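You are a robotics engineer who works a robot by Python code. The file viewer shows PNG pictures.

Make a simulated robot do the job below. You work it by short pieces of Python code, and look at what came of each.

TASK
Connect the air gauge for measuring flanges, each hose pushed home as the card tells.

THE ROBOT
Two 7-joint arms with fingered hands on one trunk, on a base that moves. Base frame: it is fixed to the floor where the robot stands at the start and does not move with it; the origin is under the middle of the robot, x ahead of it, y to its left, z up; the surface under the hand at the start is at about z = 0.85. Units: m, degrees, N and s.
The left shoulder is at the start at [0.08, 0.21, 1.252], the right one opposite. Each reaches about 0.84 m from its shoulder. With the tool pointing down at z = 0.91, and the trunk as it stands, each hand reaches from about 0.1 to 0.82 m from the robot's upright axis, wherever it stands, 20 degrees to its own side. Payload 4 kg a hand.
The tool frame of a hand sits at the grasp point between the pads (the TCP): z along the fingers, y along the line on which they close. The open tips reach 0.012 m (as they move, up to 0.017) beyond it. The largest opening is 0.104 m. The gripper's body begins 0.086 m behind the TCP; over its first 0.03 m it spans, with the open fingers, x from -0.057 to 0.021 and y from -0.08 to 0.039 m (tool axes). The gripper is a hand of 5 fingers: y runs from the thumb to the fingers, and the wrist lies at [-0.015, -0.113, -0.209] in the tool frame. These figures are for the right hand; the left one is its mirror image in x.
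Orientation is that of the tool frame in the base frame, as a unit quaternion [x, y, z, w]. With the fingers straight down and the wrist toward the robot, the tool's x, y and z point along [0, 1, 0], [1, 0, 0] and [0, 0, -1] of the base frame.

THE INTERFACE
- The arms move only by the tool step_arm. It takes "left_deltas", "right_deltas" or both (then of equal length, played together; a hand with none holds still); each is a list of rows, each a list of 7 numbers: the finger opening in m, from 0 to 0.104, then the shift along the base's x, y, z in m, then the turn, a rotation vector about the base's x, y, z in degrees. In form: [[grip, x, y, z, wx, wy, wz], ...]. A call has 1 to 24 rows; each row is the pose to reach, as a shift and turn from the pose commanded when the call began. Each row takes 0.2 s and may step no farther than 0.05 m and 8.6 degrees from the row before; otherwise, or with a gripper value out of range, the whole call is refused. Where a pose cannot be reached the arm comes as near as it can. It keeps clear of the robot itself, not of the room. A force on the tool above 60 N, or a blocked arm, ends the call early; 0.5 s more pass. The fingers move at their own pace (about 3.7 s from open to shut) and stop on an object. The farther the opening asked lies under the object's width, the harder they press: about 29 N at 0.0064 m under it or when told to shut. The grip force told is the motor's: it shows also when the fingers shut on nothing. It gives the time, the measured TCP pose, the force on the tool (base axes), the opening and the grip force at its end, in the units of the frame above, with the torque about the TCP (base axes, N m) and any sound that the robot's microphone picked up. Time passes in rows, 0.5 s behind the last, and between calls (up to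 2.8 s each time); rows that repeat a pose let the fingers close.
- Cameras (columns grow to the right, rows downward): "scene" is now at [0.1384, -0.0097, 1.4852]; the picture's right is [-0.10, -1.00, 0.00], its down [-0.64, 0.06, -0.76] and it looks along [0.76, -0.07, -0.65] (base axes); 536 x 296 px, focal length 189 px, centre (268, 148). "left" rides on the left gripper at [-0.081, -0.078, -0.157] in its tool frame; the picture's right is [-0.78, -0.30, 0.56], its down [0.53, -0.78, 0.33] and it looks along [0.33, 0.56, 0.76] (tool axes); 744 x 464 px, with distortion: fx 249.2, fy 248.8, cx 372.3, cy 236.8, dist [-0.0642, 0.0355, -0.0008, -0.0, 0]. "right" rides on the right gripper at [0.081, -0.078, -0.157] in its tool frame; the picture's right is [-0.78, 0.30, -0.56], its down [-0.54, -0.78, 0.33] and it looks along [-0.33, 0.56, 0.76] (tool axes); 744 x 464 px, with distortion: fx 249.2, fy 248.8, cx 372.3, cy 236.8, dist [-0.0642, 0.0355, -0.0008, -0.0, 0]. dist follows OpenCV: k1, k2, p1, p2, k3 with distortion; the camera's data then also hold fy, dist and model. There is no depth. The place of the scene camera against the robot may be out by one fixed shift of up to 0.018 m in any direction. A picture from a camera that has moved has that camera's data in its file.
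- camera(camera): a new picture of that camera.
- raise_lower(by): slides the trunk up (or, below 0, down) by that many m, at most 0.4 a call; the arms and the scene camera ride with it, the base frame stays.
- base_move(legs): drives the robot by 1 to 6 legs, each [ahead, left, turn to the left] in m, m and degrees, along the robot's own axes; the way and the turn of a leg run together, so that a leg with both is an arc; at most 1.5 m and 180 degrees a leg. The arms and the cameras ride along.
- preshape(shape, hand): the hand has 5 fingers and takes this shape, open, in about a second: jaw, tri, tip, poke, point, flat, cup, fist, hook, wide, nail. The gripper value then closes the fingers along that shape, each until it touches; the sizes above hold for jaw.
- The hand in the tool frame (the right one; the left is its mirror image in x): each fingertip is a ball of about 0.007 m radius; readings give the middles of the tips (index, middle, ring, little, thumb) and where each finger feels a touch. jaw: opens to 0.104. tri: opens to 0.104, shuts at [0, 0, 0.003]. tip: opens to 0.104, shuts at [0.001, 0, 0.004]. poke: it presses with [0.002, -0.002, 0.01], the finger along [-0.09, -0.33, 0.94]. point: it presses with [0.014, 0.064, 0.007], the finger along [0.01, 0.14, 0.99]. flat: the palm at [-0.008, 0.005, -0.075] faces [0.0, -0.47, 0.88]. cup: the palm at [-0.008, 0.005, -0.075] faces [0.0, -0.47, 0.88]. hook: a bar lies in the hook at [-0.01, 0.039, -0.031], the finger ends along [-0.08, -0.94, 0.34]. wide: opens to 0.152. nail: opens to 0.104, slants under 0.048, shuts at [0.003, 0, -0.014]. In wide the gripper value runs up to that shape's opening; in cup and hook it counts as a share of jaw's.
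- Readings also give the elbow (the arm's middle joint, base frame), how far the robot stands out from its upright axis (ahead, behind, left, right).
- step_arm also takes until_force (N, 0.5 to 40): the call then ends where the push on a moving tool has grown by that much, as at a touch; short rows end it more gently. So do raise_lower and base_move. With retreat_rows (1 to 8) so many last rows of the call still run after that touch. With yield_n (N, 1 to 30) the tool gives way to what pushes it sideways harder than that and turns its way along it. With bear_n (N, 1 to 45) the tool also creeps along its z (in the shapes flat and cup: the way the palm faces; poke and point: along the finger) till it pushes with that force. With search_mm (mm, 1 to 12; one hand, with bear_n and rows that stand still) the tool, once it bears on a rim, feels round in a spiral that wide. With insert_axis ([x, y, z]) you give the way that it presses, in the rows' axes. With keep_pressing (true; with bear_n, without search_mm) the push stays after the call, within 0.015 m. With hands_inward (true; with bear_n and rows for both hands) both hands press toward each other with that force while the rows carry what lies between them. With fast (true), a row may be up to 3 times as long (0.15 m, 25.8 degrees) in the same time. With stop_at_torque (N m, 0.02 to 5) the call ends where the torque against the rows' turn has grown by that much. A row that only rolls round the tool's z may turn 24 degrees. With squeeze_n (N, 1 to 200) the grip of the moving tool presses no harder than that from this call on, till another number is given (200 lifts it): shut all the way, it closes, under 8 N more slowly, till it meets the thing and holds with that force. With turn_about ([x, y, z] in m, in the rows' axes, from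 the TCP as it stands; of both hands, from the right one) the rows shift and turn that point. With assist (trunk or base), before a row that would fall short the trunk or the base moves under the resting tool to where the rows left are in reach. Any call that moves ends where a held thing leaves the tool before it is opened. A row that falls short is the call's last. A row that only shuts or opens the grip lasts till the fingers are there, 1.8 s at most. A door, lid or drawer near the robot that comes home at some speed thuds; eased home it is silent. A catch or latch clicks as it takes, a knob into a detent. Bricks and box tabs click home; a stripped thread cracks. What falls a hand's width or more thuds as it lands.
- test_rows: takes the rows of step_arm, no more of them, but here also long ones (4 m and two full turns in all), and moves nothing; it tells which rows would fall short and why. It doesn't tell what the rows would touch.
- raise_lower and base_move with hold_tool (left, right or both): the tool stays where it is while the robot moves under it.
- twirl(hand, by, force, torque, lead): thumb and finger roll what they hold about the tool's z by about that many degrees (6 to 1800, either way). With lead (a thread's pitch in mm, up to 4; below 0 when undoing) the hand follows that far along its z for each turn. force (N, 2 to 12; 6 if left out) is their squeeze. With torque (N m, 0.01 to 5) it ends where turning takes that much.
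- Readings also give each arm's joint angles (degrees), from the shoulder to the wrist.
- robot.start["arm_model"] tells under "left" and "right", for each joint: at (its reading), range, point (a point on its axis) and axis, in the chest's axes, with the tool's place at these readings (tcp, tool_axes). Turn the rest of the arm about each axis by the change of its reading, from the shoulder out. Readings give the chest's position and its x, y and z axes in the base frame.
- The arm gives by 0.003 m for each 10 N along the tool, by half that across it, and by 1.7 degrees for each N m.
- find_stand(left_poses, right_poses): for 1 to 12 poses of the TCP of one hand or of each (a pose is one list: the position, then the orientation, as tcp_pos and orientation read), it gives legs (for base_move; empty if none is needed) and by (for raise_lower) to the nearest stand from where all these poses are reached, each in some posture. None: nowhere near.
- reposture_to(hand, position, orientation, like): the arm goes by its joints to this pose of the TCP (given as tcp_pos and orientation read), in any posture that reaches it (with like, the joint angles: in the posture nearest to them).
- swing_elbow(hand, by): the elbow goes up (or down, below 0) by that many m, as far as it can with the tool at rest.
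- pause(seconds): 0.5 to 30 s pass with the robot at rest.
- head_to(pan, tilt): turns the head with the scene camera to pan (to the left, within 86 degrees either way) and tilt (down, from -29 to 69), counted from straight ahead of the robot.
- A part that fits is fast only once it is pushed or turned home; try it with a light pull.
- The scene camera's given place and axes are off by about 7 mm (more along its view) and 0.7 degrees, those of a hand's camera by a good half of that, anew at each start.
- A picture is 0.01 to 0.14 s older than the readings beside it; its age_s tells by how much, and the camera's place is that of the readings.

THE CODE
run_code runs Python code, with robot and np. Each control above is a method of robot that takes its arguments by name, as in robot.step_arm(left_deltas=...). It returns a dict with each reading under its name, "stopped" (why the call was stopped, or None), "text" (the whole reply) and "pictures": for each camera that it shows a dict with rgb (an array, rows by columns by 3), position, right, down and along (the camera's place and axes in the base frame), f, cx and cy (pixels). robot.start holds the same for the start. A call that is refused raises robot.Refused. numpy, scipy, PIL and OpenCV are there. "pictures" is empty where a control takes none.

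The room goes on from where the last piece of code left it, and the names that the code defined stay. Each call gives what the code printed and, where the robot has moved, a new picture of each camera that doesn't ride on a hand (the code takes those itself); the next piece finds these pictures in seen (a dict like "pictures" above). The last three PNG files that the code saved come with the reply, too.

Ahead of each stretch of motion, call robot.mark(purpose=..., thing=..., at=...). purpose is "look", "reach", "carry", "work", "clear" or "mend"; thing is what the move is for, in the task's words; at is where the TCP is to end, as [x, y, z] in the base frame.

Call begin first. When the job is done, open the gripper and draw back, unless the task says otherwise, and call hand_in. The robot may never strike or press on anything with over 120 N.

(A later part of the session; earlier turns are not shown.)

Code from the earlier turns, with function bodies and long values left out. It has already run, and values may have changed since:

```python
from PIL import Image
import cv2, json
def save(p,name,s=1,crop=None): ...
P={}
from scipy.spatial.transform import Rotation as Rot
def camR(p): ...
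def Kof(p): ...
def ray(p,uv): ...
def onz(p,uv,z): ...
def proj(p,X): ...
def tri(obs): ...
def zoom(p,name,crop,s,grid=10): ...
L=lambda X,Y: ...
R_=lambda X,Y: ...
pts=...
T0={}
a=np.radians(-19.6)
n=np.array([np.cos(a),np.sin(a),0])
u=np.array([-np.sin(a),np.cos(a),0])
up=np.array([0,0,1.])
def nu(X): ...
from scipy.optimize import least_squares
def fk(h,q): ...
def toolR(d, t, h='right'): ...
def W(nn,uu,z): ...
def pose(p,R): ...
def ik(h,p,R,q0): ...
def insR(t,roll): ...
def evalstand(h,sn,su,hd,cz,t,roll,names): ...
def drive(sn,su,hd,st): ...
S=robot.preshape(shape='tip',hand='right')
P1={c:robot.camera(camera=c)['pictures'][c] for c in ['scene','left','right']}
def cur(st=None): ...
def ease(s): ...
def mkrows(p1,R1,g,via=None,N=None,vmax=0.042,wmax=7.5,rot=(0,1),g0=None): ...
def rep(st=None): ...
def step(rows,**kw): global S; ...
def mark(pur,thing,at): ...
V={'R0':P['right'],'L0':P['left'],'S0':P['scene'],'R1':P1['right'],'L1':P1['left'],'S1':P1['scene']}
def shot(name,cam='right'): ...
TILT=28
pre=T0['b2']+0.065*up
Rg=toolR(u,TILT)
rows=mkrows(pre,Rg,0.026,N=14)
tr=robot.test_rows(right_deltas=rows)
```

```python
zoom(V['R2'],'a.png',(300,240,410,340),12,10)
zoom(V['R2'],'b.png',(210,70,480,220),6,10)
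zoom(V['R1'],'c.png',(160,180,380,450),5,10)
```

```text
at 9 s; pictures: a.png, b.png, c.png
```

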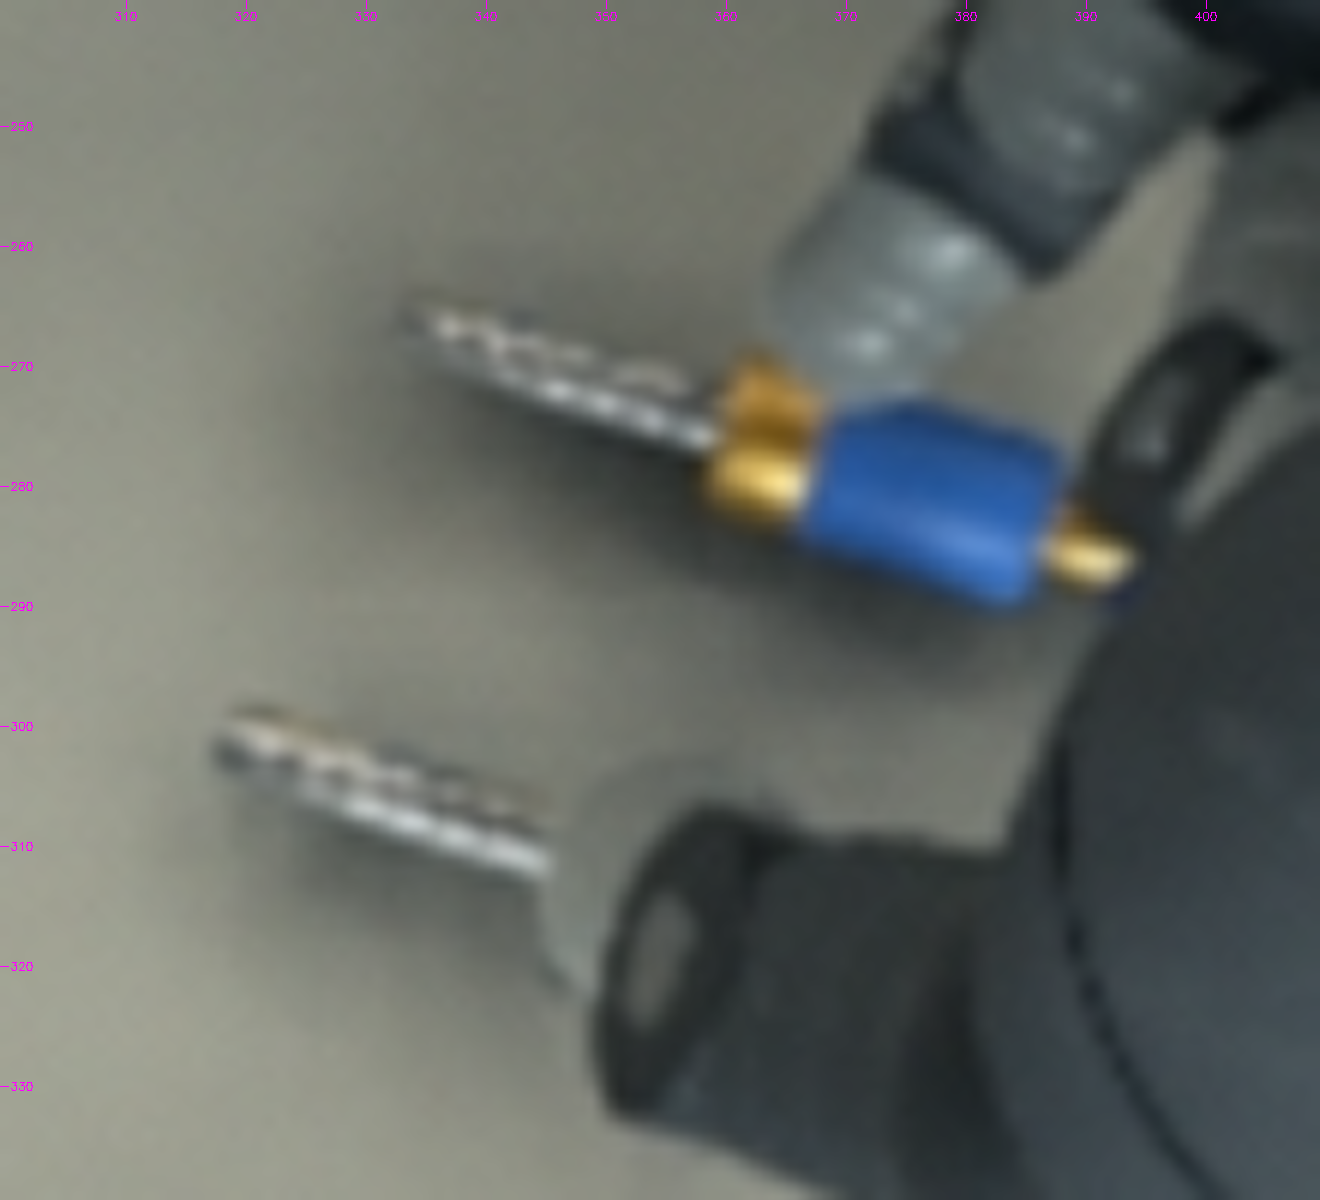

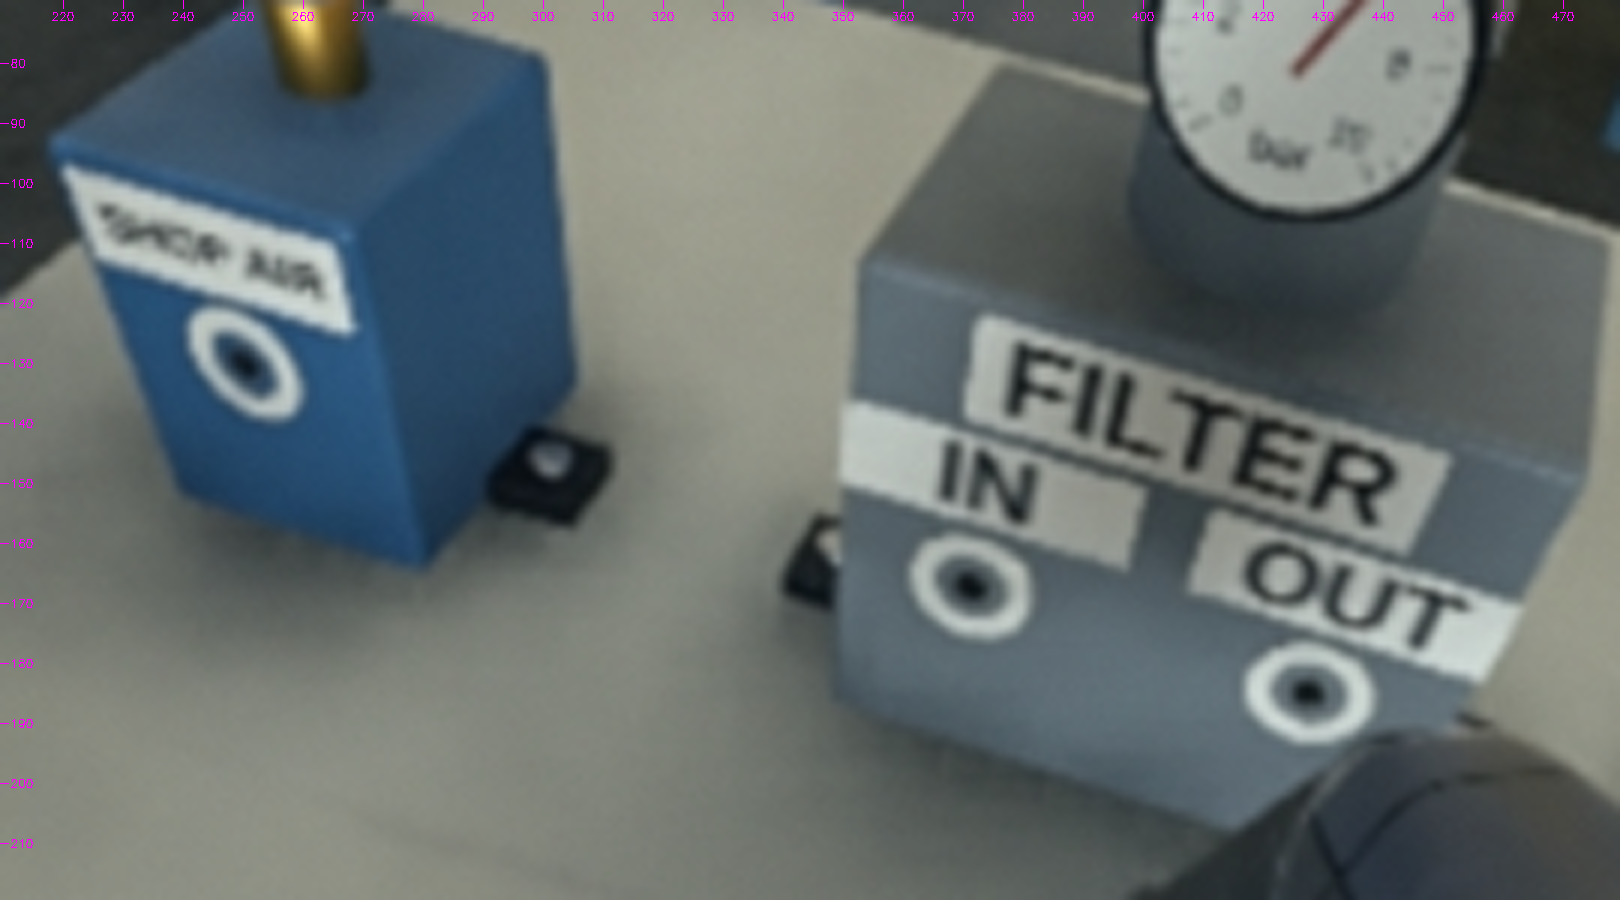

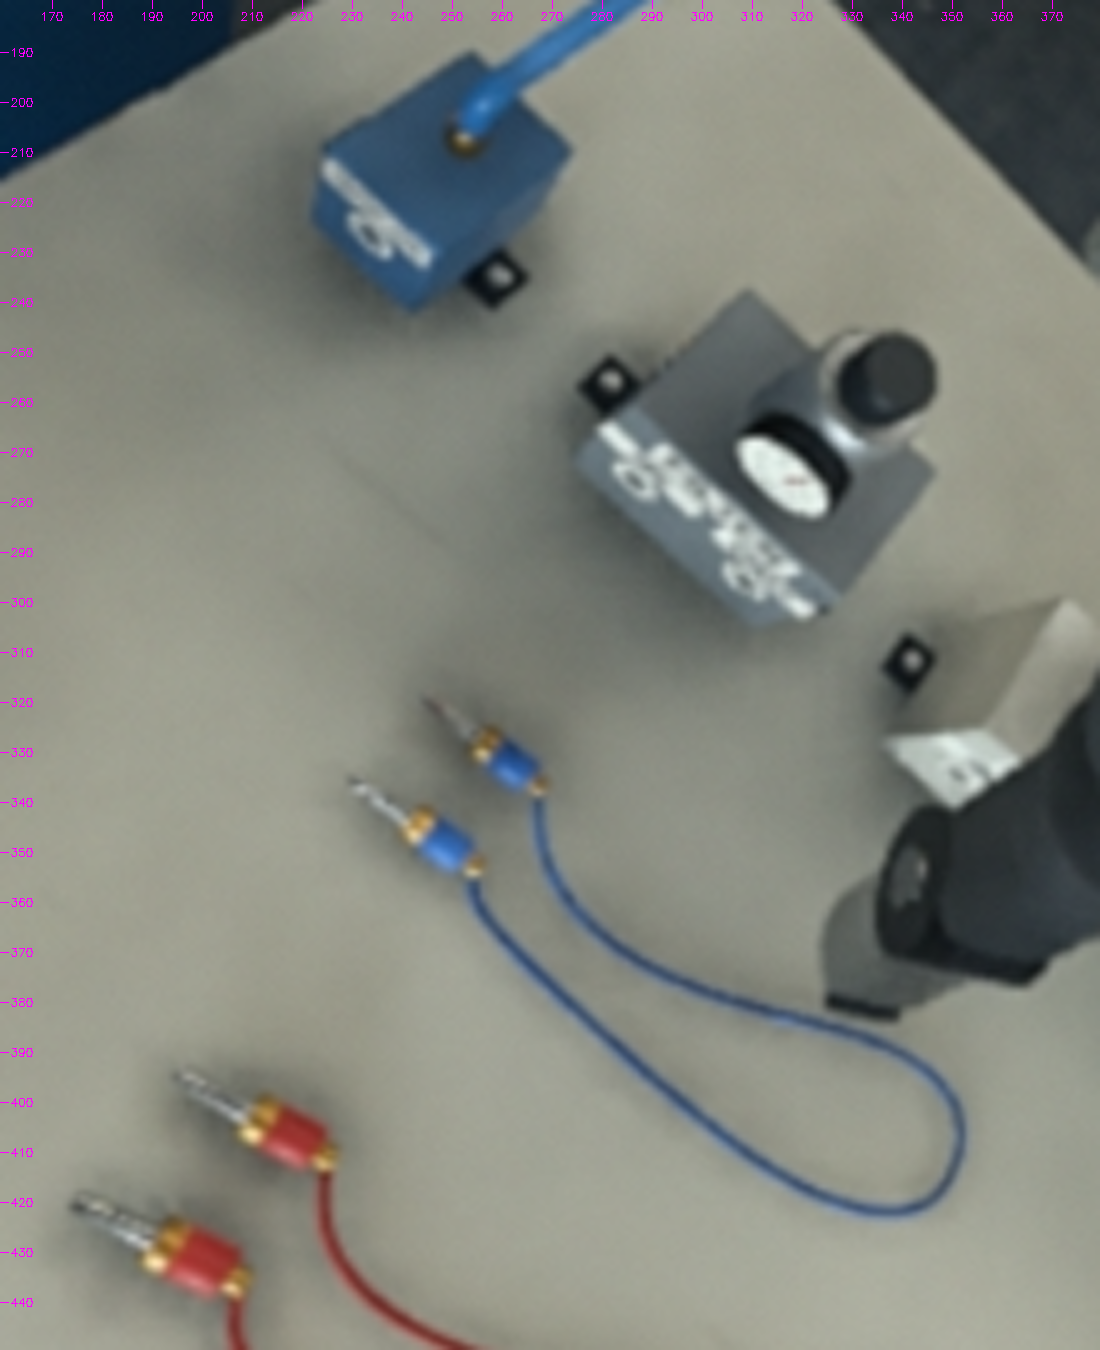

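```python
OBS=[]
def ob(view,x0,y0,s,d,sig=0.4):
    for k,(X,Y) in d.items(): OBS.append((view,k,np.array([x0+X/s-.5,y0+Y/s-.5]),sig))
for k,(l,r) in pts.items():
    if k.startswith('col'): continue
    sg=0.8 if k[-1] in 'tr' and k[0] in 'bry' else 0.4
    OBS.append(('L0',k,l[1],sg)); OBS.append(('R0',k,r[1],sg))
ob('R2',210,70,6,{'shop':(245,364),'fin':(970,586),'fout':(1308,692),'boltS':(550,459)},.3)
ob('R2',0,0,2,{'cin':(1097,449),'cout':(1218,488),'boltCL':(993,416),'corner':(586,113),'r1t':(592,897)},.6)
ob('R2',300,240,12,{'b1t':(400,318),'b1':(935,500),'b2t':(215,735)},.7)
ob('R1',160,180,5,{'shop':(370,238),'fin':(636,480),'fout':(743,579),'cin':(961,774),'boltS':(501,273),'boltFL':(613,380),'boltCL':(913,660),'b1':(514,765),'b1t':(425,699),'b2':(448,846),'b2t':(350,779),'r1':(295,1137),'r1t':(177,1075),'r2':(208,1262),'r2t':(74,1199)})
ob('R1',0,0,2,{'corner':(580,285)},.7); ob('R0',100,0,4,{'corner':(657,51)},.7)
ob('L1',0,0,2,{'shop':(1102,400),'fin':(1307,329),'fout':(1444,286),'boltFL':(1215,340),'corner':(925,272),'b1t':(1387,457),'b2t':(1429,499)},.8)
def corr(p,c):
    R=camR(p); U_,_,Vt=np.linalg.svd(R); R=U_@Vt
    q=dict(p); q['position']=np.array(p['position'])+R@c[:3]; R2=R@Rot.from_rotvec(c[3:6]).as_matrix()
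    q['right'],q['down'],q['along']=R2.T; return q
CAL={'R':np.zeros(6),'L':np.zeros(6),'S':np.zeros(6)}; VC={}; T={}
def BA(verbose=True):
    global T
    names=sorted({k for v,k,_,_ in OBS if sum(1 for o in OBS if o[1]==k)>1}); views=sorted({o[0] for o in OBS})
    O=[o for o in OBS if o[1] in names]
    X0=np.array([tri([(V[v],uv) for v,kk,uv,_ in O if kk==k])[0] for k in names])
    byv={v:([names.index(o[1]) for o in O if o[0]==v],np.array([o[2] for o in O if o[0]==v]),np.array([o[3] for o in O if o[0]==v])) for v in views}
    nv=len(views)
    def un(x): return {'R':x[:6],'L':x[6:12],'S':x[12:18]},x[18:18+6*nv].reshape(nv,6),x[18+6*nv:].reshape(-1,3)
    def f(x):
        C,D,X=un(x); r=[C[c]/np.r_[[.003]*3,[np.radians(.35)]*3]/(2 if c=='S' else 1) for c in 'RLS']
        for i,v in enumerate(views):
            r.append(D[i]/np.r_[[.0004]*3,[np.radians(.08)]*3])
            idx,uv,sg=byv[v]
            if len(idx): r.append(((proj(corr(V[v],C[v[0]]+D[i]),X[idx])-uv)/sg[:,None]).ravel())
        return np.concatenate(r)
    s=least_squares(f,np.r_[np.zeros(18+6*nv),X0.ravel()],loss='soft_l1',f_scale=2,x_scale=1e-3)
    C,D,X=un(s.x); CAL.update(C); T={k:X[i] for i,k in enumerate(names)}
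    sd=np.sqrt(np.diag(np.linalg.inv(s.jac.T@s.jac)))
    for i,v in enumerate(views): VC[v]=corr(V[v],C[v[0]]+D[i])
    for j,c in enumerate('RL'): print(c,(C[c][:3]*1e3).round(1),np.degrees(C[c][3:]).round(2),'+-',(sd[6*j:6*j+3]*1e3).round(1),np.degrees(sd[6*j+3:6*j+6]).round(2))
    print('rms',np.sqrt(np.mean(s.fun**2)).round(2))
    if verbose:
        for i,k in enumerate(names):
            if verbose is True or k in verbose: print(k,nu(X[i]),(un(sd)[2][i]*1e3).round(1),{v:np.round(proj(VC[v],X[i])[0]-uv,1).tolist() for v,kk,uv,_ in O if kk==k})
def C_(v): return corr(V[v],CAL[v[0]])
BA()
p,R=V['R2']['tcp']
print('tips',proj(V['R2'],p+V['R2']['tips'][[0,4]]@R.T),proj(C_('R2'),p+V['R2']['tips'][[0,4]]@R.T))
for v in ['R0','R1','R2']:
    p,R=V[v]['tcp']; print(R.T@(V[v]['position']-p),(R.T@camR(V[v])).round(4)[:,2])
```

```text
R [ 2.7 -0.7  1.7] [ 0.04 -0.34  0.  ] +- [2.1 2.1 2.2] [0.14 0.15 0.13]
L [ 0.4  0.3 -1.7] [-0.4   0.45  0.07] +- [2.3 2.4 2.4] [0.19 0.19 0.17]
rms 0.63
b1 [0.7246 0.5071 0.8615] [2.5 2.3 2.7] {'L0': [-0.3, -0.4], 'R0': [0.3, 0.5], 'R2': [-0.4, -0.7], 'R1': [-0.4, 0.6]}
b1r [0.7253 0.4909 0.8586] [6.3 3.5 7.9] {'L0': [-0.1, -0.1], 'R0': [-0.1, 0.1]}
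b1t [0.7249 0.5538 0.8577] [2.4 2.2 2.6] {'L0': [-0.4, 0.8], 'R0': [-0.6, -0.8], 'R2': [0.3, 0.6], 'R1': [0.3, -0.5], 'L1': [0.2, 0.3]}
b2 [0.6872 0.5062 0.8612] [2.4 2.3 2.6] {'L0': [-0.1, -0.5], 'R0': [0.2, 0.2], 'R1': [-0.4, 0.1]}
b2t [0.6859 0.5535 0.8583] [2.4 2.2 2.5] {'L0': [-0.8, 0.9], 'R0': [-0.4, -0.4], 'R2': [0.0, 0.6], 'R1': [0.4, -0.7], 'L1': [0.3, 0.6]}
boltA [0.8767 0.1564 0.862 ] [4.3 2.9 5.3] {'L0': [0.1, 0.2], 'R0': [0.1, -0.2]}
boltB [0.8763 0.0188 0.8637] [4.2 3.7 5.7] {'L0': [0.1, 0.1], 'R0': [0.1, -0.1]}
boltC [0.8757 0.2374 0.863 ] [4.3 2.5 5.1] {'L0': [-0.0, -0.1], 'R0': [-0.1, 0.1]}
boltCL [0.8825 0.3865 0.8587] [2.7 3.1 3.3] {'R2': [0.1, 0.1], 'R1': [-0.1, -0.1]}
boltF [0.8785 0.4472 0.8607] [5.1 2.4 5.2] {'L0': [0.2, 0.3], 'R0': [0.2, -0.3]}
boltFL [0.8816 0.595  0.8596] [2.9 2.6 5.3] {'R1': [-0.1, 0.2], 'L1': [-0.3, -0.6]}
boltS [0.8831 0.6685 0.8572] [2.7 2.2 2.6] {'L0': [-0.1, -0.5], 'R0': [0.5, -0.7], 'R2': [-0.1, 0.2], 'R1': [-0.1, 0.1]}
cin [0.842  0.3451 0.8953] [2.3 2.3 2.7] {'L0': [0.0, 0.1], 'R0': [-0.1, 0.1], 'R2': [0.0, -0.2], 'R1': [0.0, -0.0]}
corner [1.1574 0.8267 0.8487] [4.2 2.4 3.2] {'R2': [0.6, -0.2], 'R1': [-0.6, -0.4], 'R0': [-1.2, 0.5], 'L1': [-0.2, -0.4]}
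cout [0.8406 0.2777 0.8962] [2.4 2.3 2.8] {'L0': [-0.1, -0.0], 'R0': [-0.0, 0.1], 'R2': [0.0, -0.1]}
fin [0.8416 0.555  0.895 ] [2.4 2.2 2.3] {'L0': [0.2, 0.3], 'R0': [-0.2, 0.2], 'R2': [-0.0, -0.1], 'R1': [0.3, 0.0], 'L1': [-0.0, 0.4]}
fout [0.841  0.4872 0.8957] [2.4 2.2 2.4] {'L0': [0.1, -0.0], 'R0': [-0.2, -0.1], 'R2': [-0.1, -0.0], 'R1': [0.6, 0.4], 'L1': [-0.3, -0.3]}
pA [0.8411 0.1127 0.8971] [3.8 2.9 4.9] {'L0': [0.0, 0.0], 'R0': [0.0, -0.0]}
pB [ 0.8414 -0.0266  0.8975] [3.9 3.8 5.4] {'L0': [-0.1, -0.1], 'R0': [-0.1, 0.1]}
r1 [0.5873 0.4774 0.8593] [2.4 2.3 2.5] {'L0': [0.1, -0.1], 'R0': [0.2, -0.0], 'R1': [-0.3, 0.1]}
r1r [0.588  0.4616 0.8602] [4.3 3.5 7.1] {'L0': [0.1, 0.1], 'R0': [0.0, -0.1]}
r1t [0.5823 0.5239 0.8583] [2.4 2.3 2.9] {'L0': [-0.6, 1.1], 'R0': [-0.8, -0.2], 'R2': [0.2, -0.3], 'R1': [0.0, 0.3]}
r2 [0.5489 0.4736 0.8594] [2.4 2.4 2.6] {'L0': [0.3, -0.3], 'R0': [0.6, -0.1], 'R1': [-0.9, 0.1]}
r2r [0.5494 0.4583 0.8585] [3.9 3.5 6.9] {'L0': [0.0, 0.0], 'R0': [0.0, -0.0]}
r2t [0.5439 0.5209 0.8554] [2.5 2.3 2.9] {'L0': [-1.2, 1.1], 'R0': [-0.7, 0.2], 'R1': [0.3, 0.0]}
shop [0.8407 0.7102 0.8953] [2.5 2.1 2.3] {'L0': [0.2, 0.2], 'R0': [-0.6, -0.1], 'R2': [0.0, 0.1], 'R1': [0.5, -0.5], 'L1': [0.7, -0.1]}
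y1 [0.7041 0.0396 0.8705] [3.1 3.1 5.1] {'L0': [-0.2, -0.3], 'R0': [-0.2, 0.4]}
y1t [0.7146 0.0818 0.8582] [4.4 4.1 7.7] {'L0': [0.2, 0.3], 'R0': [0.2, -0.4]}
y2 [0.6656 0.0408 0.872 ] [2.9 3.  4.8] {'L0': [-0.0, -0.1], 'R0': [-0.1, 0.1]}
y2t [0.6738 0.0849 0.8612] [4.  3.8 7.5] {'L0': [0.2, 0.4], 'R0': [0.3, -0.4]}
tips [[374.36135961 261.11719537]
 [359.48158246 305.64942168]] [[372.52669316 262.32346694]
 [357.08872685 307.36869409]]
[ 0.08173871 -0.0808     -0.15496939] [-0.3379  0.5547  0.7603]
[ 0.0789444  -0.07918395 -0.15512174] [-0.3317  0.5572  0.7612]
[ 0.08022458 -0.07948786 -0.15698254] [-0.3342  0.5561  0.7609]
at 9 s; pictures: none, as the robot has not moved
```

```python
def ortho(p,c,e1,e2,w,h,res=0.0002,grid=0.01,lab=None):
    xs=np.arange(-w,w,res); ys=np.arange(-h,h,res); X,Y=np.meshgrid(xs,ys)
    Pw=c+X.reshape(-1,1)*e1-Y.reshape(-1,1)*e2
    uv=proj(p,Pw).astype(np.float32).reshape(*X.shape,2)
    im=cv2.remap(np.ascontiguousarray(p['rgb']),uv[...,0],uv[...,1],cv2.INTER_CUBIC)
    for gx in np.arange(-int(w/grid),int(w/grid)+1):
        for gy in np.arange(-int(h/grid),int(h/grid)+1):
            cv2.circle(im,(int(round((gx*grid+w)/res)),int(round((gy*grid+h)/res))),3 if gx==0 and gy==0 else 1,(255,0,255) if gx==0 or gy==0 else (0,255,0),-1)
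    if lab: cv2.putText(im,lab,(5,20),0,.7,(255,255,0),2)
    return im
c=W(.7248,.507,.858)
ims=[ortho(VC[v],c,-u,n,.065,.055,lab=v) for v in ['R2','R1','R0','L1']]
Image.fromarray(np.vstack([np.hstack(ims[:2]),np.hstack(ims[2:])])).save('a.png')
c=W(.585,.477,.858)
ims=[ortho(VC[v],c,-u,n,.065,.055,lab=v) for v in ['R2','R1','R0','L0']]
Image.fromarray(np.vstack([np.hstack(ims[:2]),np.hstack(ims[2:])])).save('b.png')
```

```text
at 9 s; pictures: a.png, b.png
```

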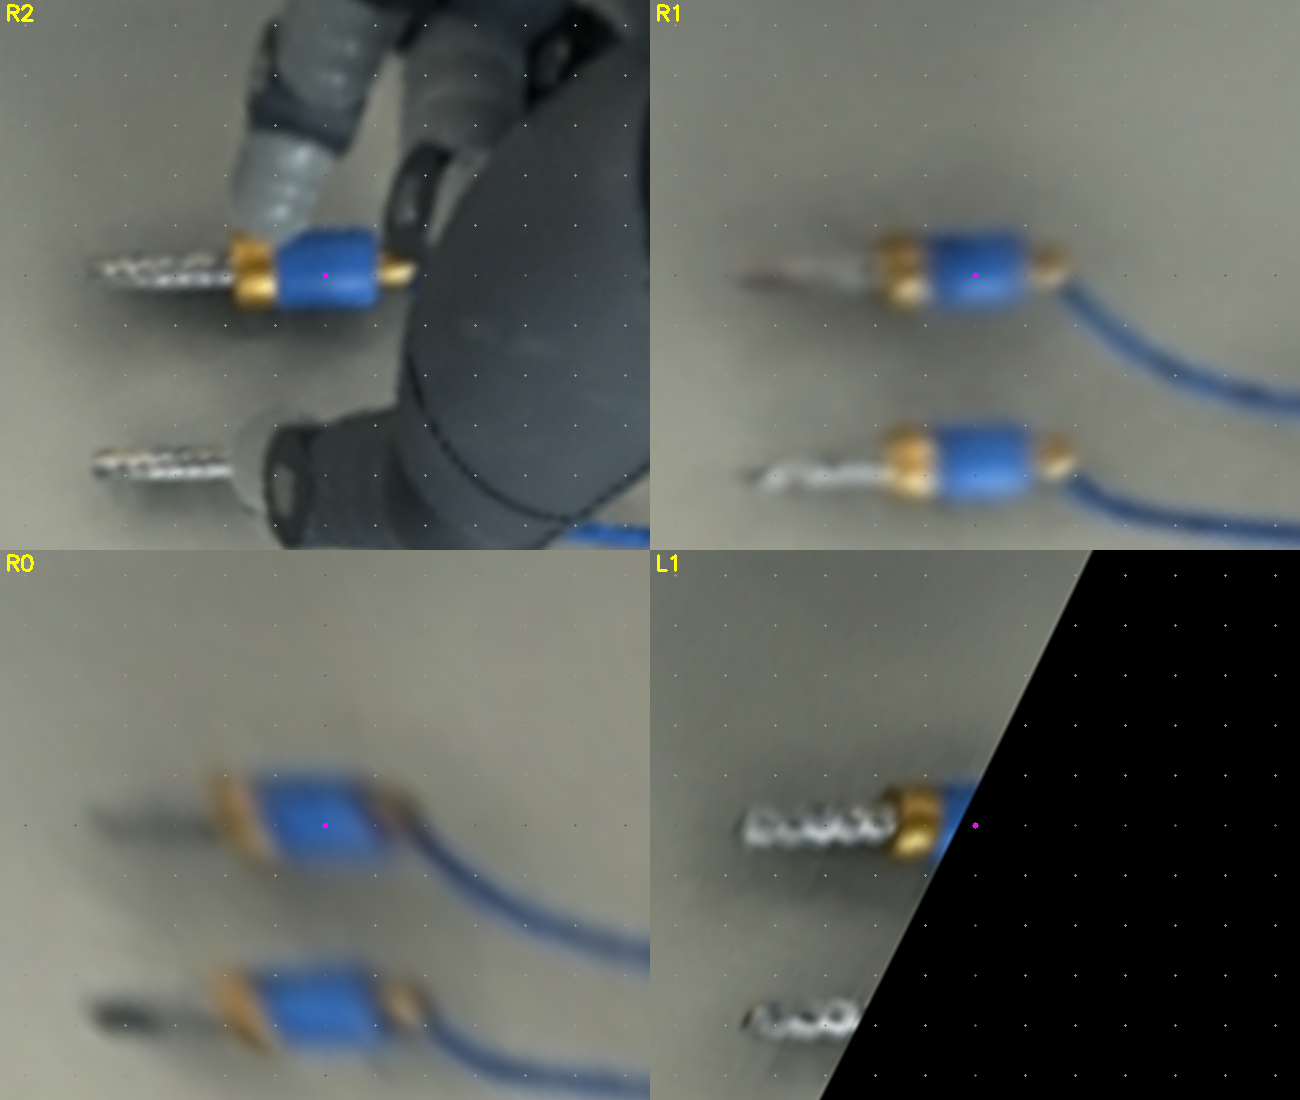

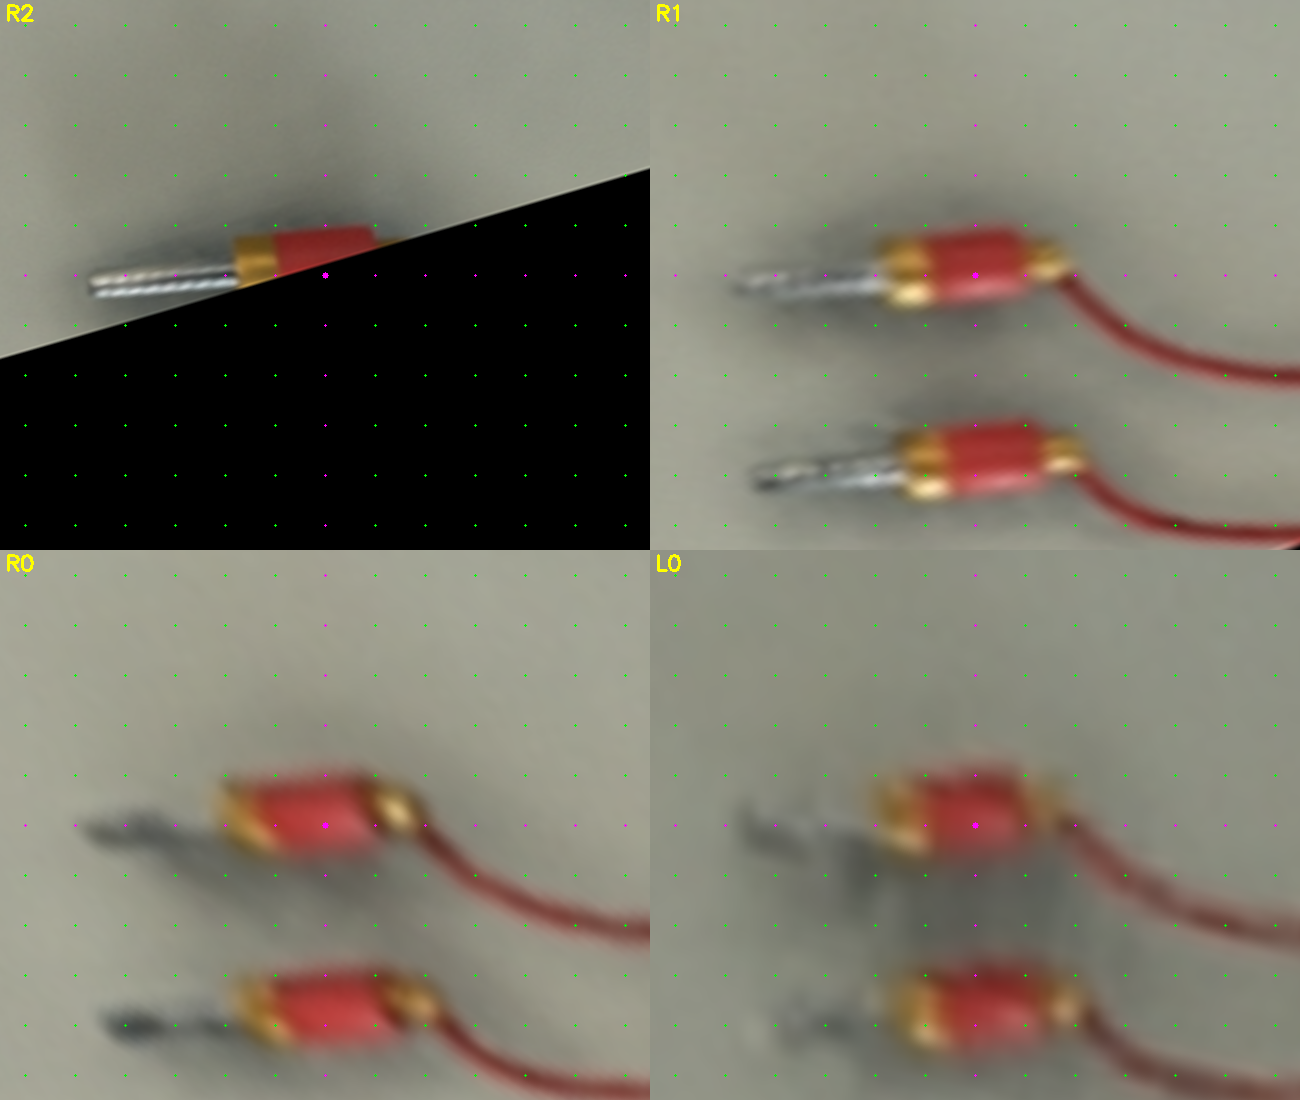

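```python
CAMT=np.array([0.081,-0.078,-0.157])
Rtc=Rot.from_matrix(np.array([V[v]['tcp'][1].T@camR(V[v]) for v in ['R0','R1','R2']])).mean().as_matrix()
def camtcp(p):
    R=Rot.from_matrix(camR(p)@Rtc.T).as_matrix(); return np.array(p['position'])-R@CAMT,R
print('cam-derived',nu(camtcp(V['R2'])[0]),nu(camtcp(V['R1'])[0]),nu(camtcp(V['R2'])[0]-camtcp(V['R1'])[0]),nu(np.array(rows[-1][1:4])))
def dirof(deg): return np.cos(np.radians(deg))*n+np.sin(np.radians(deg))*u
d=dirof(91); Rg=toolR(d,TILT)
g=W(.6872,.506,.8612)-0.002*d
mark('reach','blue hose',g)
rows=mkrows(g+0.009*up,Rg,0.026,N=4)
step(rows)
shot('R3'); print(nu(camtcp(V['R3'])[0]),nu(camtcp(V['R3'])[0]-camtcp(V['R2'])[0]),nu(np.array(rows[-1][1:4])))
zoom(V['R3'],'a.png',(290,230,410,340),10,10)
Image.fromarray(ortho(C_('R3'),W(.6865,.506,.858),-u,n,.065,.055)).save('b.png')
save(V['R3'],'r.png',2)
```

```text
cam-derived [0.6955 0.5132 0.9136] [0.7376 0.5315 1.3001] [-0.0421 -0.0184 -0.3865] [-0.0401 -0.0187 -0.3887]
t 9.9 stopped None tcp [0.6893 0.5025 0.8692] F [-0.8  0.  -1. ] open 0.0261 grip 0.0 q [90.6, 50.0, -126.3, 116.5, 13.4, -43.2, 78.3] elbow [0.4217 0.1284 1.069 ]
    right joints allow a turn about the tool's z of : [80.0, -330.0]
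[0.6869 0.5033 0.8697] [-0.0086 -0.0099 -0.0439] [-0.0097 -0.0097 -0.0438]
at 10 s; pictures: scene, a.png, b.png, r.png
```

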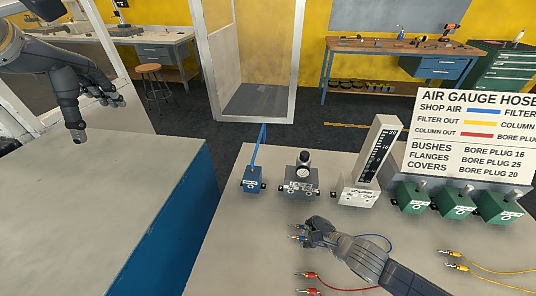

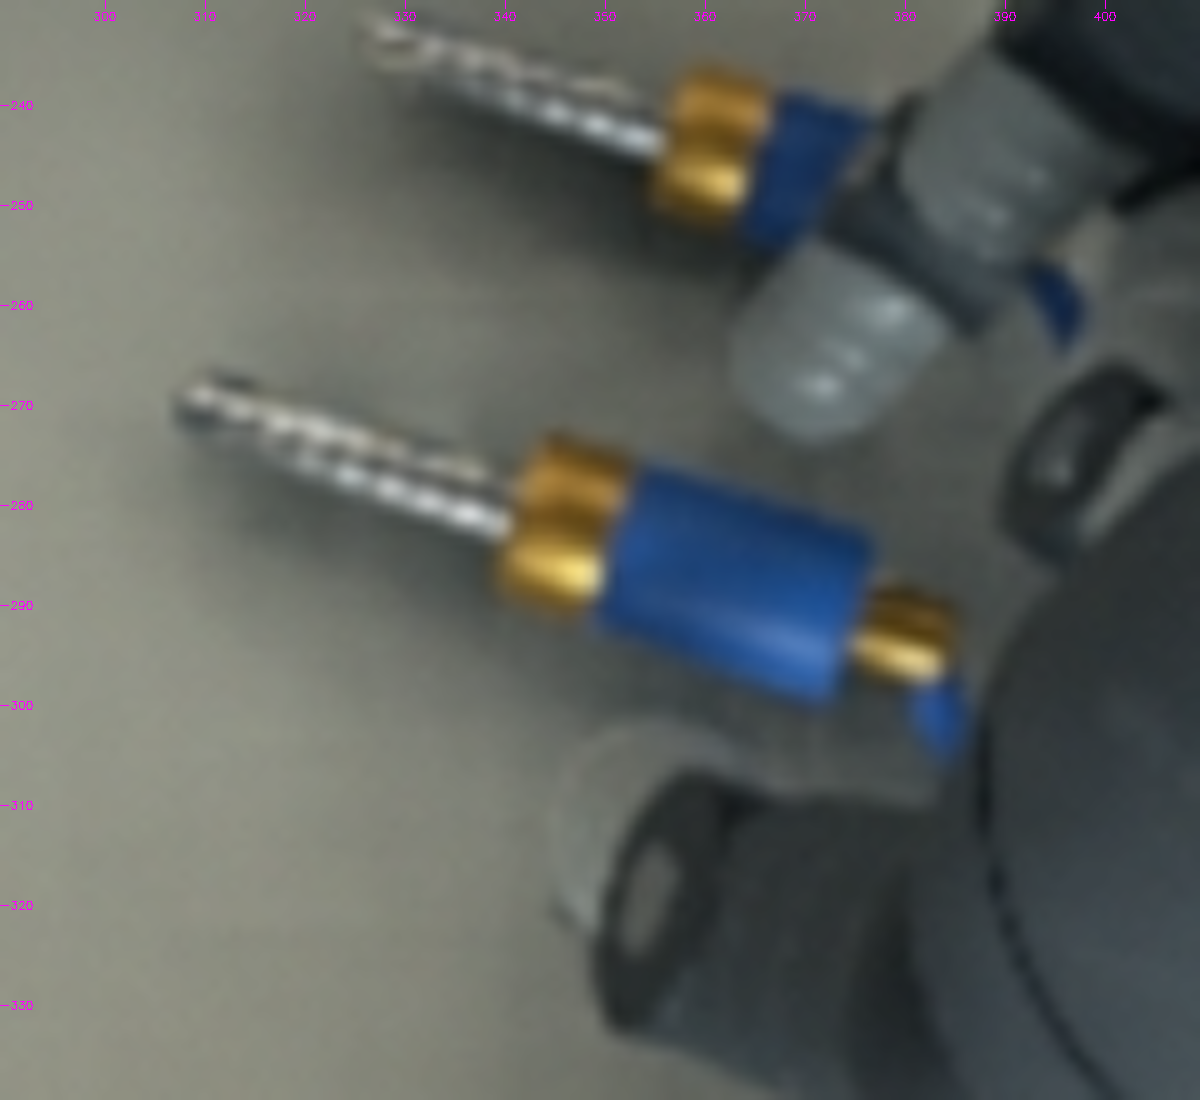

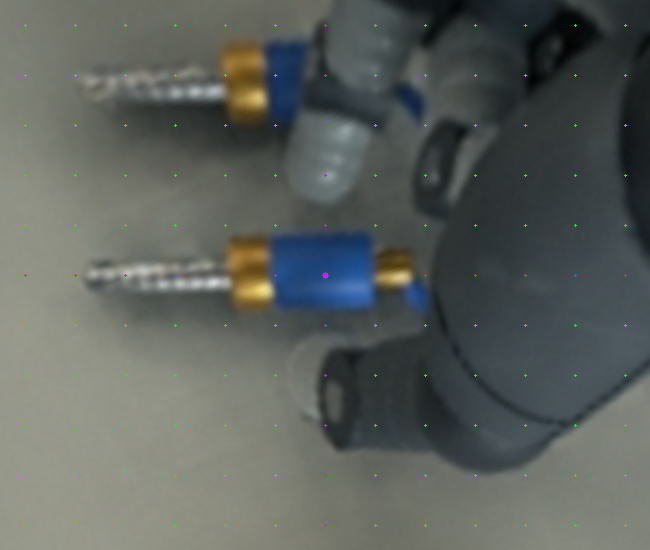

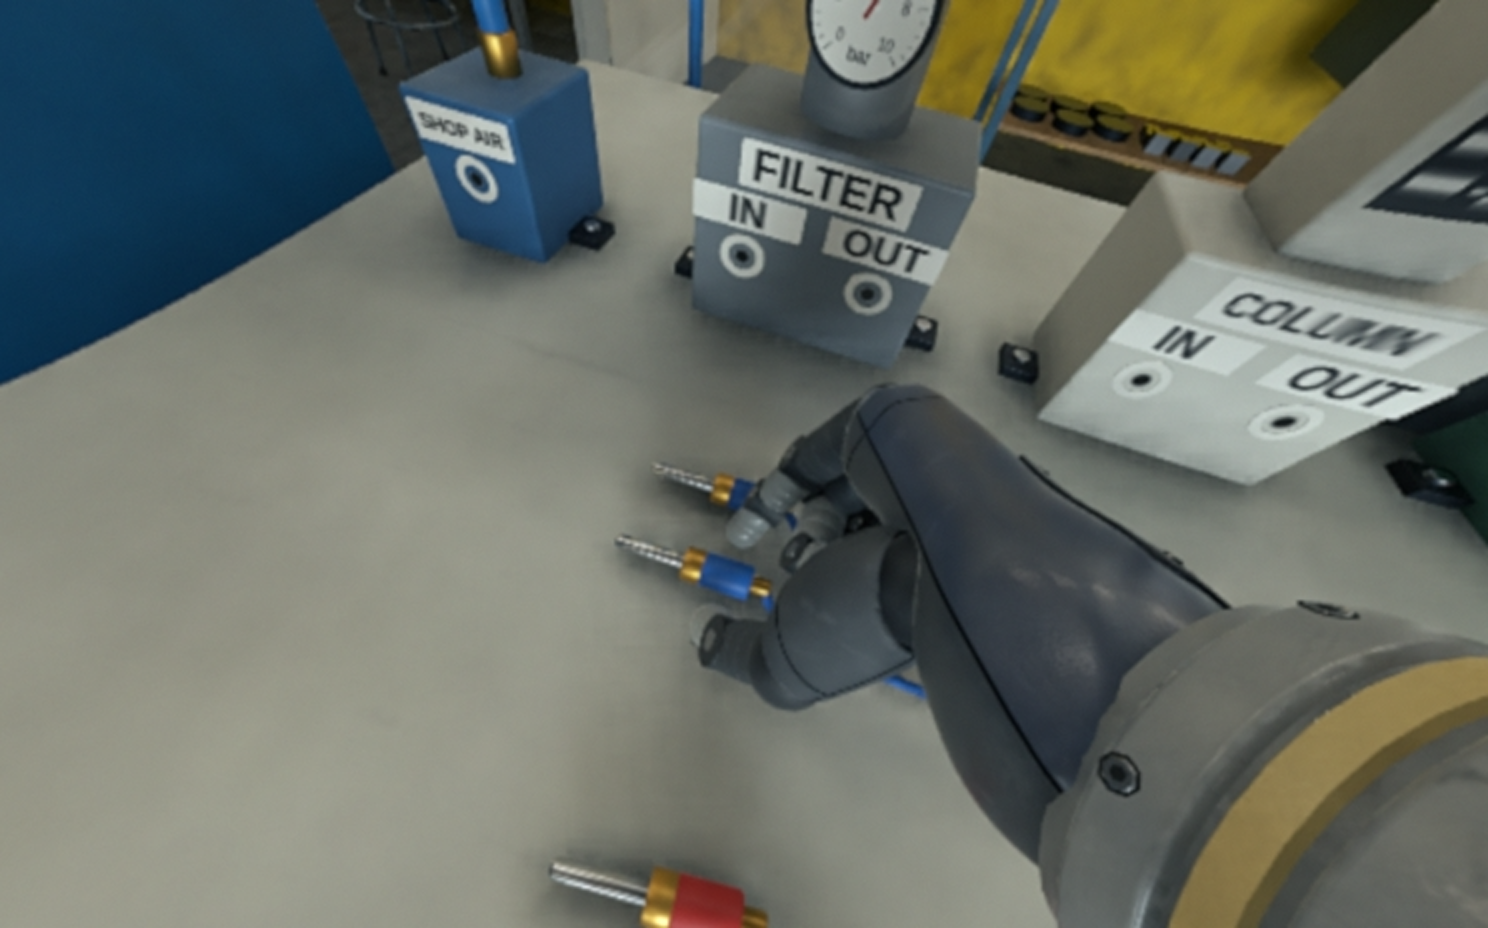

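```python
def dark(view,uv,r=3):
    im=V[view]['rgb'].astype(float).mean(2); x,y=uv
    for _ in range(5):
        xs,ys=np.meshgrid(np.arange(-r,r+.01,.25),np.arange(-r,r+.01,.25)); m=xs**2+ys**2<=r*r
        v=cv2.remap(im.astype(np.float32),(xs+x).astype(np.float32),(ys+y).astype(np.float32),cv2.INTER_CUBIC)
        th=(v[m].min()+np.median(v[m]))/2; w=np.clip(th-v,0,None)*m
        x+= (w*xs).sum()/w.sum(); y+=(w*ys).sum()/w.sum()
    return np.array([x,y])
def obports(view,ks,sig=.3,r=4):
    for k in ks:
        uv0=proj(C_(view),T[k])[0]; uv=dark(view,uv0,r); print(view,k,uv.round(1),(uv-uv0).round(1))
        OBS[:]=[o for o in OBS if not(o[0]==view and o[1]==k)]; OBS.append((view,k,uv,sig))
obports('R2',['shop','fin','fout','cin','cout']); obports('R3',['shop','fin','fout','cin','cout'])
ob('R3',0,0,2,{'boltS':(592,227),'boltCL':(1020,356),'r1t':(550,870)},.6)
ob('R3',290,230,10,{'b2':(736,583),'b2t':(175,395),'b1t':(362,35)},.7)
TIPOBS=[(np.array([-0.0003,0.0194,0.0048]),np.array([371.2,265.2])),(np.array([0.0001,-0.0207,0.003]),np.array([355.6,310.0]))]
TOOLCAM=dict(V['R3']); TOOLCAM['position']=CAMT; TOOLCAM['right'],TOOLCAM['down'],TOOLCAM['along']=Rtc.T
def BA(verbose=True):
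    global T
    names=sorted({k for v,k,_,_ in OBS if sum(1 for o in OBS if o[1]==k)>1}); views=sorted({o[0] for o in OBS})
    O=[o for o in OBS if o[1] in names]
    X0=np.array([T[k] if k in T else tri([(V[v],uv) for v,kk,uv,_ in O if kk==k])[0] for k in names])
    byv={v:([names.index(o[1]) for o in O if o[0]==v],np.array([o[2] for o in O if o[0]==v]),np.array([o[3] for o in O if o[0]==v])) for v in views}
    nv=len(views)
    def un(x): return {'R':x[:6],'L':x[6:12],'S':x[12:18]},x[18:18+6*nv].reshape(nv,6),x[18+6*nv:].reshape(-1,3)
    def f(x):
        C,D,X=un(x); r=[C[c]/np.r_[[.003]*3,[np.radians(.35)]*3]/(2 if c=='S' else 1) for c in 'RLS']
        tc=corr(TOOLCAM,C['R'])
        for Xt,uv in TIPOBS: r.append((proj(tc,Xt)[0]-uv)/.8)
        for i,v in enumerate(views):
            r.append(D[i]/np.r_[[.0004]*3,[np.radians(.08)]*3])
            idx,uv,sg=byv[v]
            if len(idx): r.append(((proj(corr(V[v],C[v[0]]+D[i]),X[idx])-uv)/sg[:,None]).ravel())
        return np.concatenate(r)
    s=least_squares(f,np.r_[CAL['R'],CAL['L'],CAL['S'],np.zeros(6*nv),X0.ravel()],loss='soft_l1',f_scale=2,x_scale=1e-3)
    C,D,X=un(s.x); CAL.update(C); T={k:X[i] for i,k in enumerate(names)}
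    sd=np.sqrt(np.diag(np.linalg.inv(s.jac.T@s.jac)))
    for i,v in enumerate(views): VC[v]=corr(V[v],C[v[0]]+D[i])
    for j,c in enumerate('RL'): print(c,(C[c][:3]*1e3).round(1),np.degrees(C[c][3:]).round(2),'+-',(sd[6*j:6*j+3]*1e3).round(1),np.degrees(sd[6*j+3:6*j+6]).round(2))
    print('rms',np.sqrt(np.mean(s.fun**2)).round(2))
    for i,k in enumerate(names):
        if verbose is True or k in verbose: print(k,nu(X[i]),(un(sd)[2][i]*1e3).round(1),{v:np.round(proj(VC[v],X[i])[0]-uv,1).tolist() for v,kk,uv,_ in O if kk==k})
BA(['shop','fin','fout','cin','cout','b1','b2','b1t','b2t','r1','r1t','boltS','corner'])
print(nu(onz(VC['R3'],(290+73.6-.5,230+58.3-.5),.858)),nu(onz(VC['R3'],(290+17.5-.5,230+39.5-.5),.858)))
print(camtcp(V['R3'])[1].T@np.array([n,u,up]).T)
```

```text
R2 shop [250.4 130.4] [-0.2 -0. ]
R2 fin [371.3 167.4] [0.  0.3]
R2 fout [427.5 185. ] [-0.   0.2]
R2 cin [548.  224.2] [-0.1  0.5]
R2 cout [607.8 243.3] [-0.8  0.1]
R3 shop [237.9  89.3] [-0.8  1. ]
R3 fin [370.5 127.6] [-0.9  1.1]
R3 fout [433.2 146.7] [-1.2  1.4]
R3 cin [570.1 189.6] [-2.   1.2]
R3 cout [641.5 210.7] [-3.6  0.7]
R [ 3.7 -1.4  1. ] [ 0.   -0.34 -0.03] +- [0.6 0.7 1.9] [0.12 0.12 0.11]
L [ 0.6  0.  -2. ] [-0.4   0.45  0.04] +- [2.2 2.2 2. ] [0.18 0.16 0.15]
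rms 0.62
b1 [0.7249 0.5067 0.8619] [1.2 0.8 2.5] {'L0': [-0.3, -0.4], 'R0': [0.3, 0.5], 'R2': [-0.4, -0.6], 'R1': [-0.4, 0.6]}
b1t [0.7251 0.5537 0.8586] [1.1 0.7 2.2] {'L0': [-0.5, 0.8], 'R0': [-0.7, -1.1], 'R2': [0.1, 0.4], 'R1': [0.2, -0.5], 'L1': [0.2, 0.3], 'R3': [0.3, 0.2]}
b2 [0.6871 0.5054 0.8617] [1.1 0.7 2.3] {'L0': [0.0, -0.4], 'R0': [0.2, 0.3], 'R1': [-0.3, 0.3], 'R3': [-0.3, -0.4]}
b2t [0.6863 0.5532 0.8592] [1.  0.7 2.2] {'L0': [-0.9, 0.8], 'R0': [-0.3, -0.6], 'R2': [0.0, 0.3], 'R1': [0.5, -0.9], 'L1': [0.4, 0.4], 'R3': [-0.1, 0.5]}
boltS [0.8835 0.6685 0.8572] [1.7 0.9 2.2] {'L0': [-0.1, -0.5], 'R0': [0.5, -0.8], 'R2': [-0.0, 0.3], 'R1': [-0.1, 0.1], 'R3': [-0.1, -0.1]}
cin [0.8424 0.3445 0.8953] [1.1 1.  2.2] {'L0': [0.1, 0.2], 'R0': [-0.1, 0.2], 'R1': [-0.1, 0.0], 'R2': [-0.1, -0.1], 'R3': [0.1, -0.0]}
corner [1.158  0.8268 0.8486] [3.6 1.6 2.9] {'R2': [0.7, -0.2], 'R1': [-0.7, -0.3], 'R0': [-1.3, 0.3], 'L1': [-0.2, -0.4]}
cout [0.8416 0.2774 0.896 ] [1.2 1.1 2.3] {'L0': [-0.1, -0.1], 'R0': [0.0, 0.1], 'R2': [-0.0, -0.0], 'R3': [0.0, 0.0]}
fin [0.842  0.5547 0.8951] [1.2 0.7 2. ] {'L0': [0.2, 0.3], 'R0': [-0.1, 0.3], 'R1': [0.3, 0.1], 'L1': [-0.0, 0.4], 'R2': [-0.1, -0.1], 'R3': [0.0, -0.0]}
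fout [0.8414 0.4868 0.8956] [1.2 0.8 2. ] {'L0': [0.2, 0.0], 'R0': [-0.2, 0.1], 'R1': [0.5, 0.4], 'L1': [-0.4, -0.2], 'R2': [-0.1, 0.1], 'R3': [-0.0, -0.1]}
r1 [0.5874 0.4769 0.8599] [1.  0.9 2.2] {'L0': [0.0, -0.1], 'R0': [0.2, -0.0], 'R1': [-0.2, 0.1]}
r1t [0.5824 0.5236 0.859 ] [0.9 0.7 2.6] {'L0': [-0.7, 1.1], 'R0': [-0.9, -0.3], 'R2': [0.1, -0.4], 'R1': [0.1, 0.2], 'R3': [0.1, 0.1]}
shop [0.841  0.7101 0.8954] [1.4 0.8 1.9] {'L0': [0.2, 0.2], 'R0': [-0.7, -0.2], 'R1': [0.5, -0.5], 'L1': [0.6, -0.0], 'R2': [-0.0, 0.1], 'R3': [0.1, -0.0]}
[0.6884 0.5053 0.858 ] [0.6872 0.5538 0.858 ]
[[-0.00823042  0.87952118  0.47578857]
 [ 0.99989944  0.01273374 -0.00624228]
 [-0.01154879  0.47568934 -0.87953753]]
at 10 s; pictures: none, as the robot has not moved
```

```python
def cur(st=None):
    if st is not None: return np.array(st['right_tcp_pos'],float),Rot.from_quat(st['right_orientation']).as_matrix()
    p1,R1=camtcp(robot.camera(camera='right')['pictures']['right'])
    return p1,R1
def rep():
    p,R=cur(S); p1,R1=cur()
    print('t',S['time'],'stopped',S['stopped'],'tcp',nu(p),'camtcp',nu(p1),'F',nu(np.array(S['right_force'])).round(1),'open',S['right_opening'],'grip',S['right_gripper_force'],'q',S['right_joint angles'],'elbow',nu(np.array(S['right_elbow'])))
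    for k in S:
        if k not in robot.start and 'allow a turn' not in k: print('   ',k,':',S[k])
d=dirof(91.2); Rg=toolR(d,TILT)
g=W(.6884,.5053,.858)-0.002*d
step(mkrows(g,Rg,0.026,N=5),until_force=3)
shot('R4'); zoom(V['R4'],'a.png',(290,230,410,340),8,10)
```

```text
t 11.3 stopped stopped in row 5 (right hand): the force on the tool changed by as much as was asked; the commanded pose now lies on the row's line, as far along as the tool got tcp [0.6878 0.504  0.8627] camtcp [0.6873 0.5033 0.8622] F [0.7 0.2 0.5] open 0.0265 grip 0.1 q [90.5, 49.5, -127.1, 115.3, 12.4, -42.3, 77.9] elbow [0.4222 0.1324 1.0651]
    stopped in row 5 (right hand) : the force on the tool changed by as much as was asked; the commanded pose now lies on the row's line, as far along as the tool got
at 11 s; pictures: scene, a.png
```

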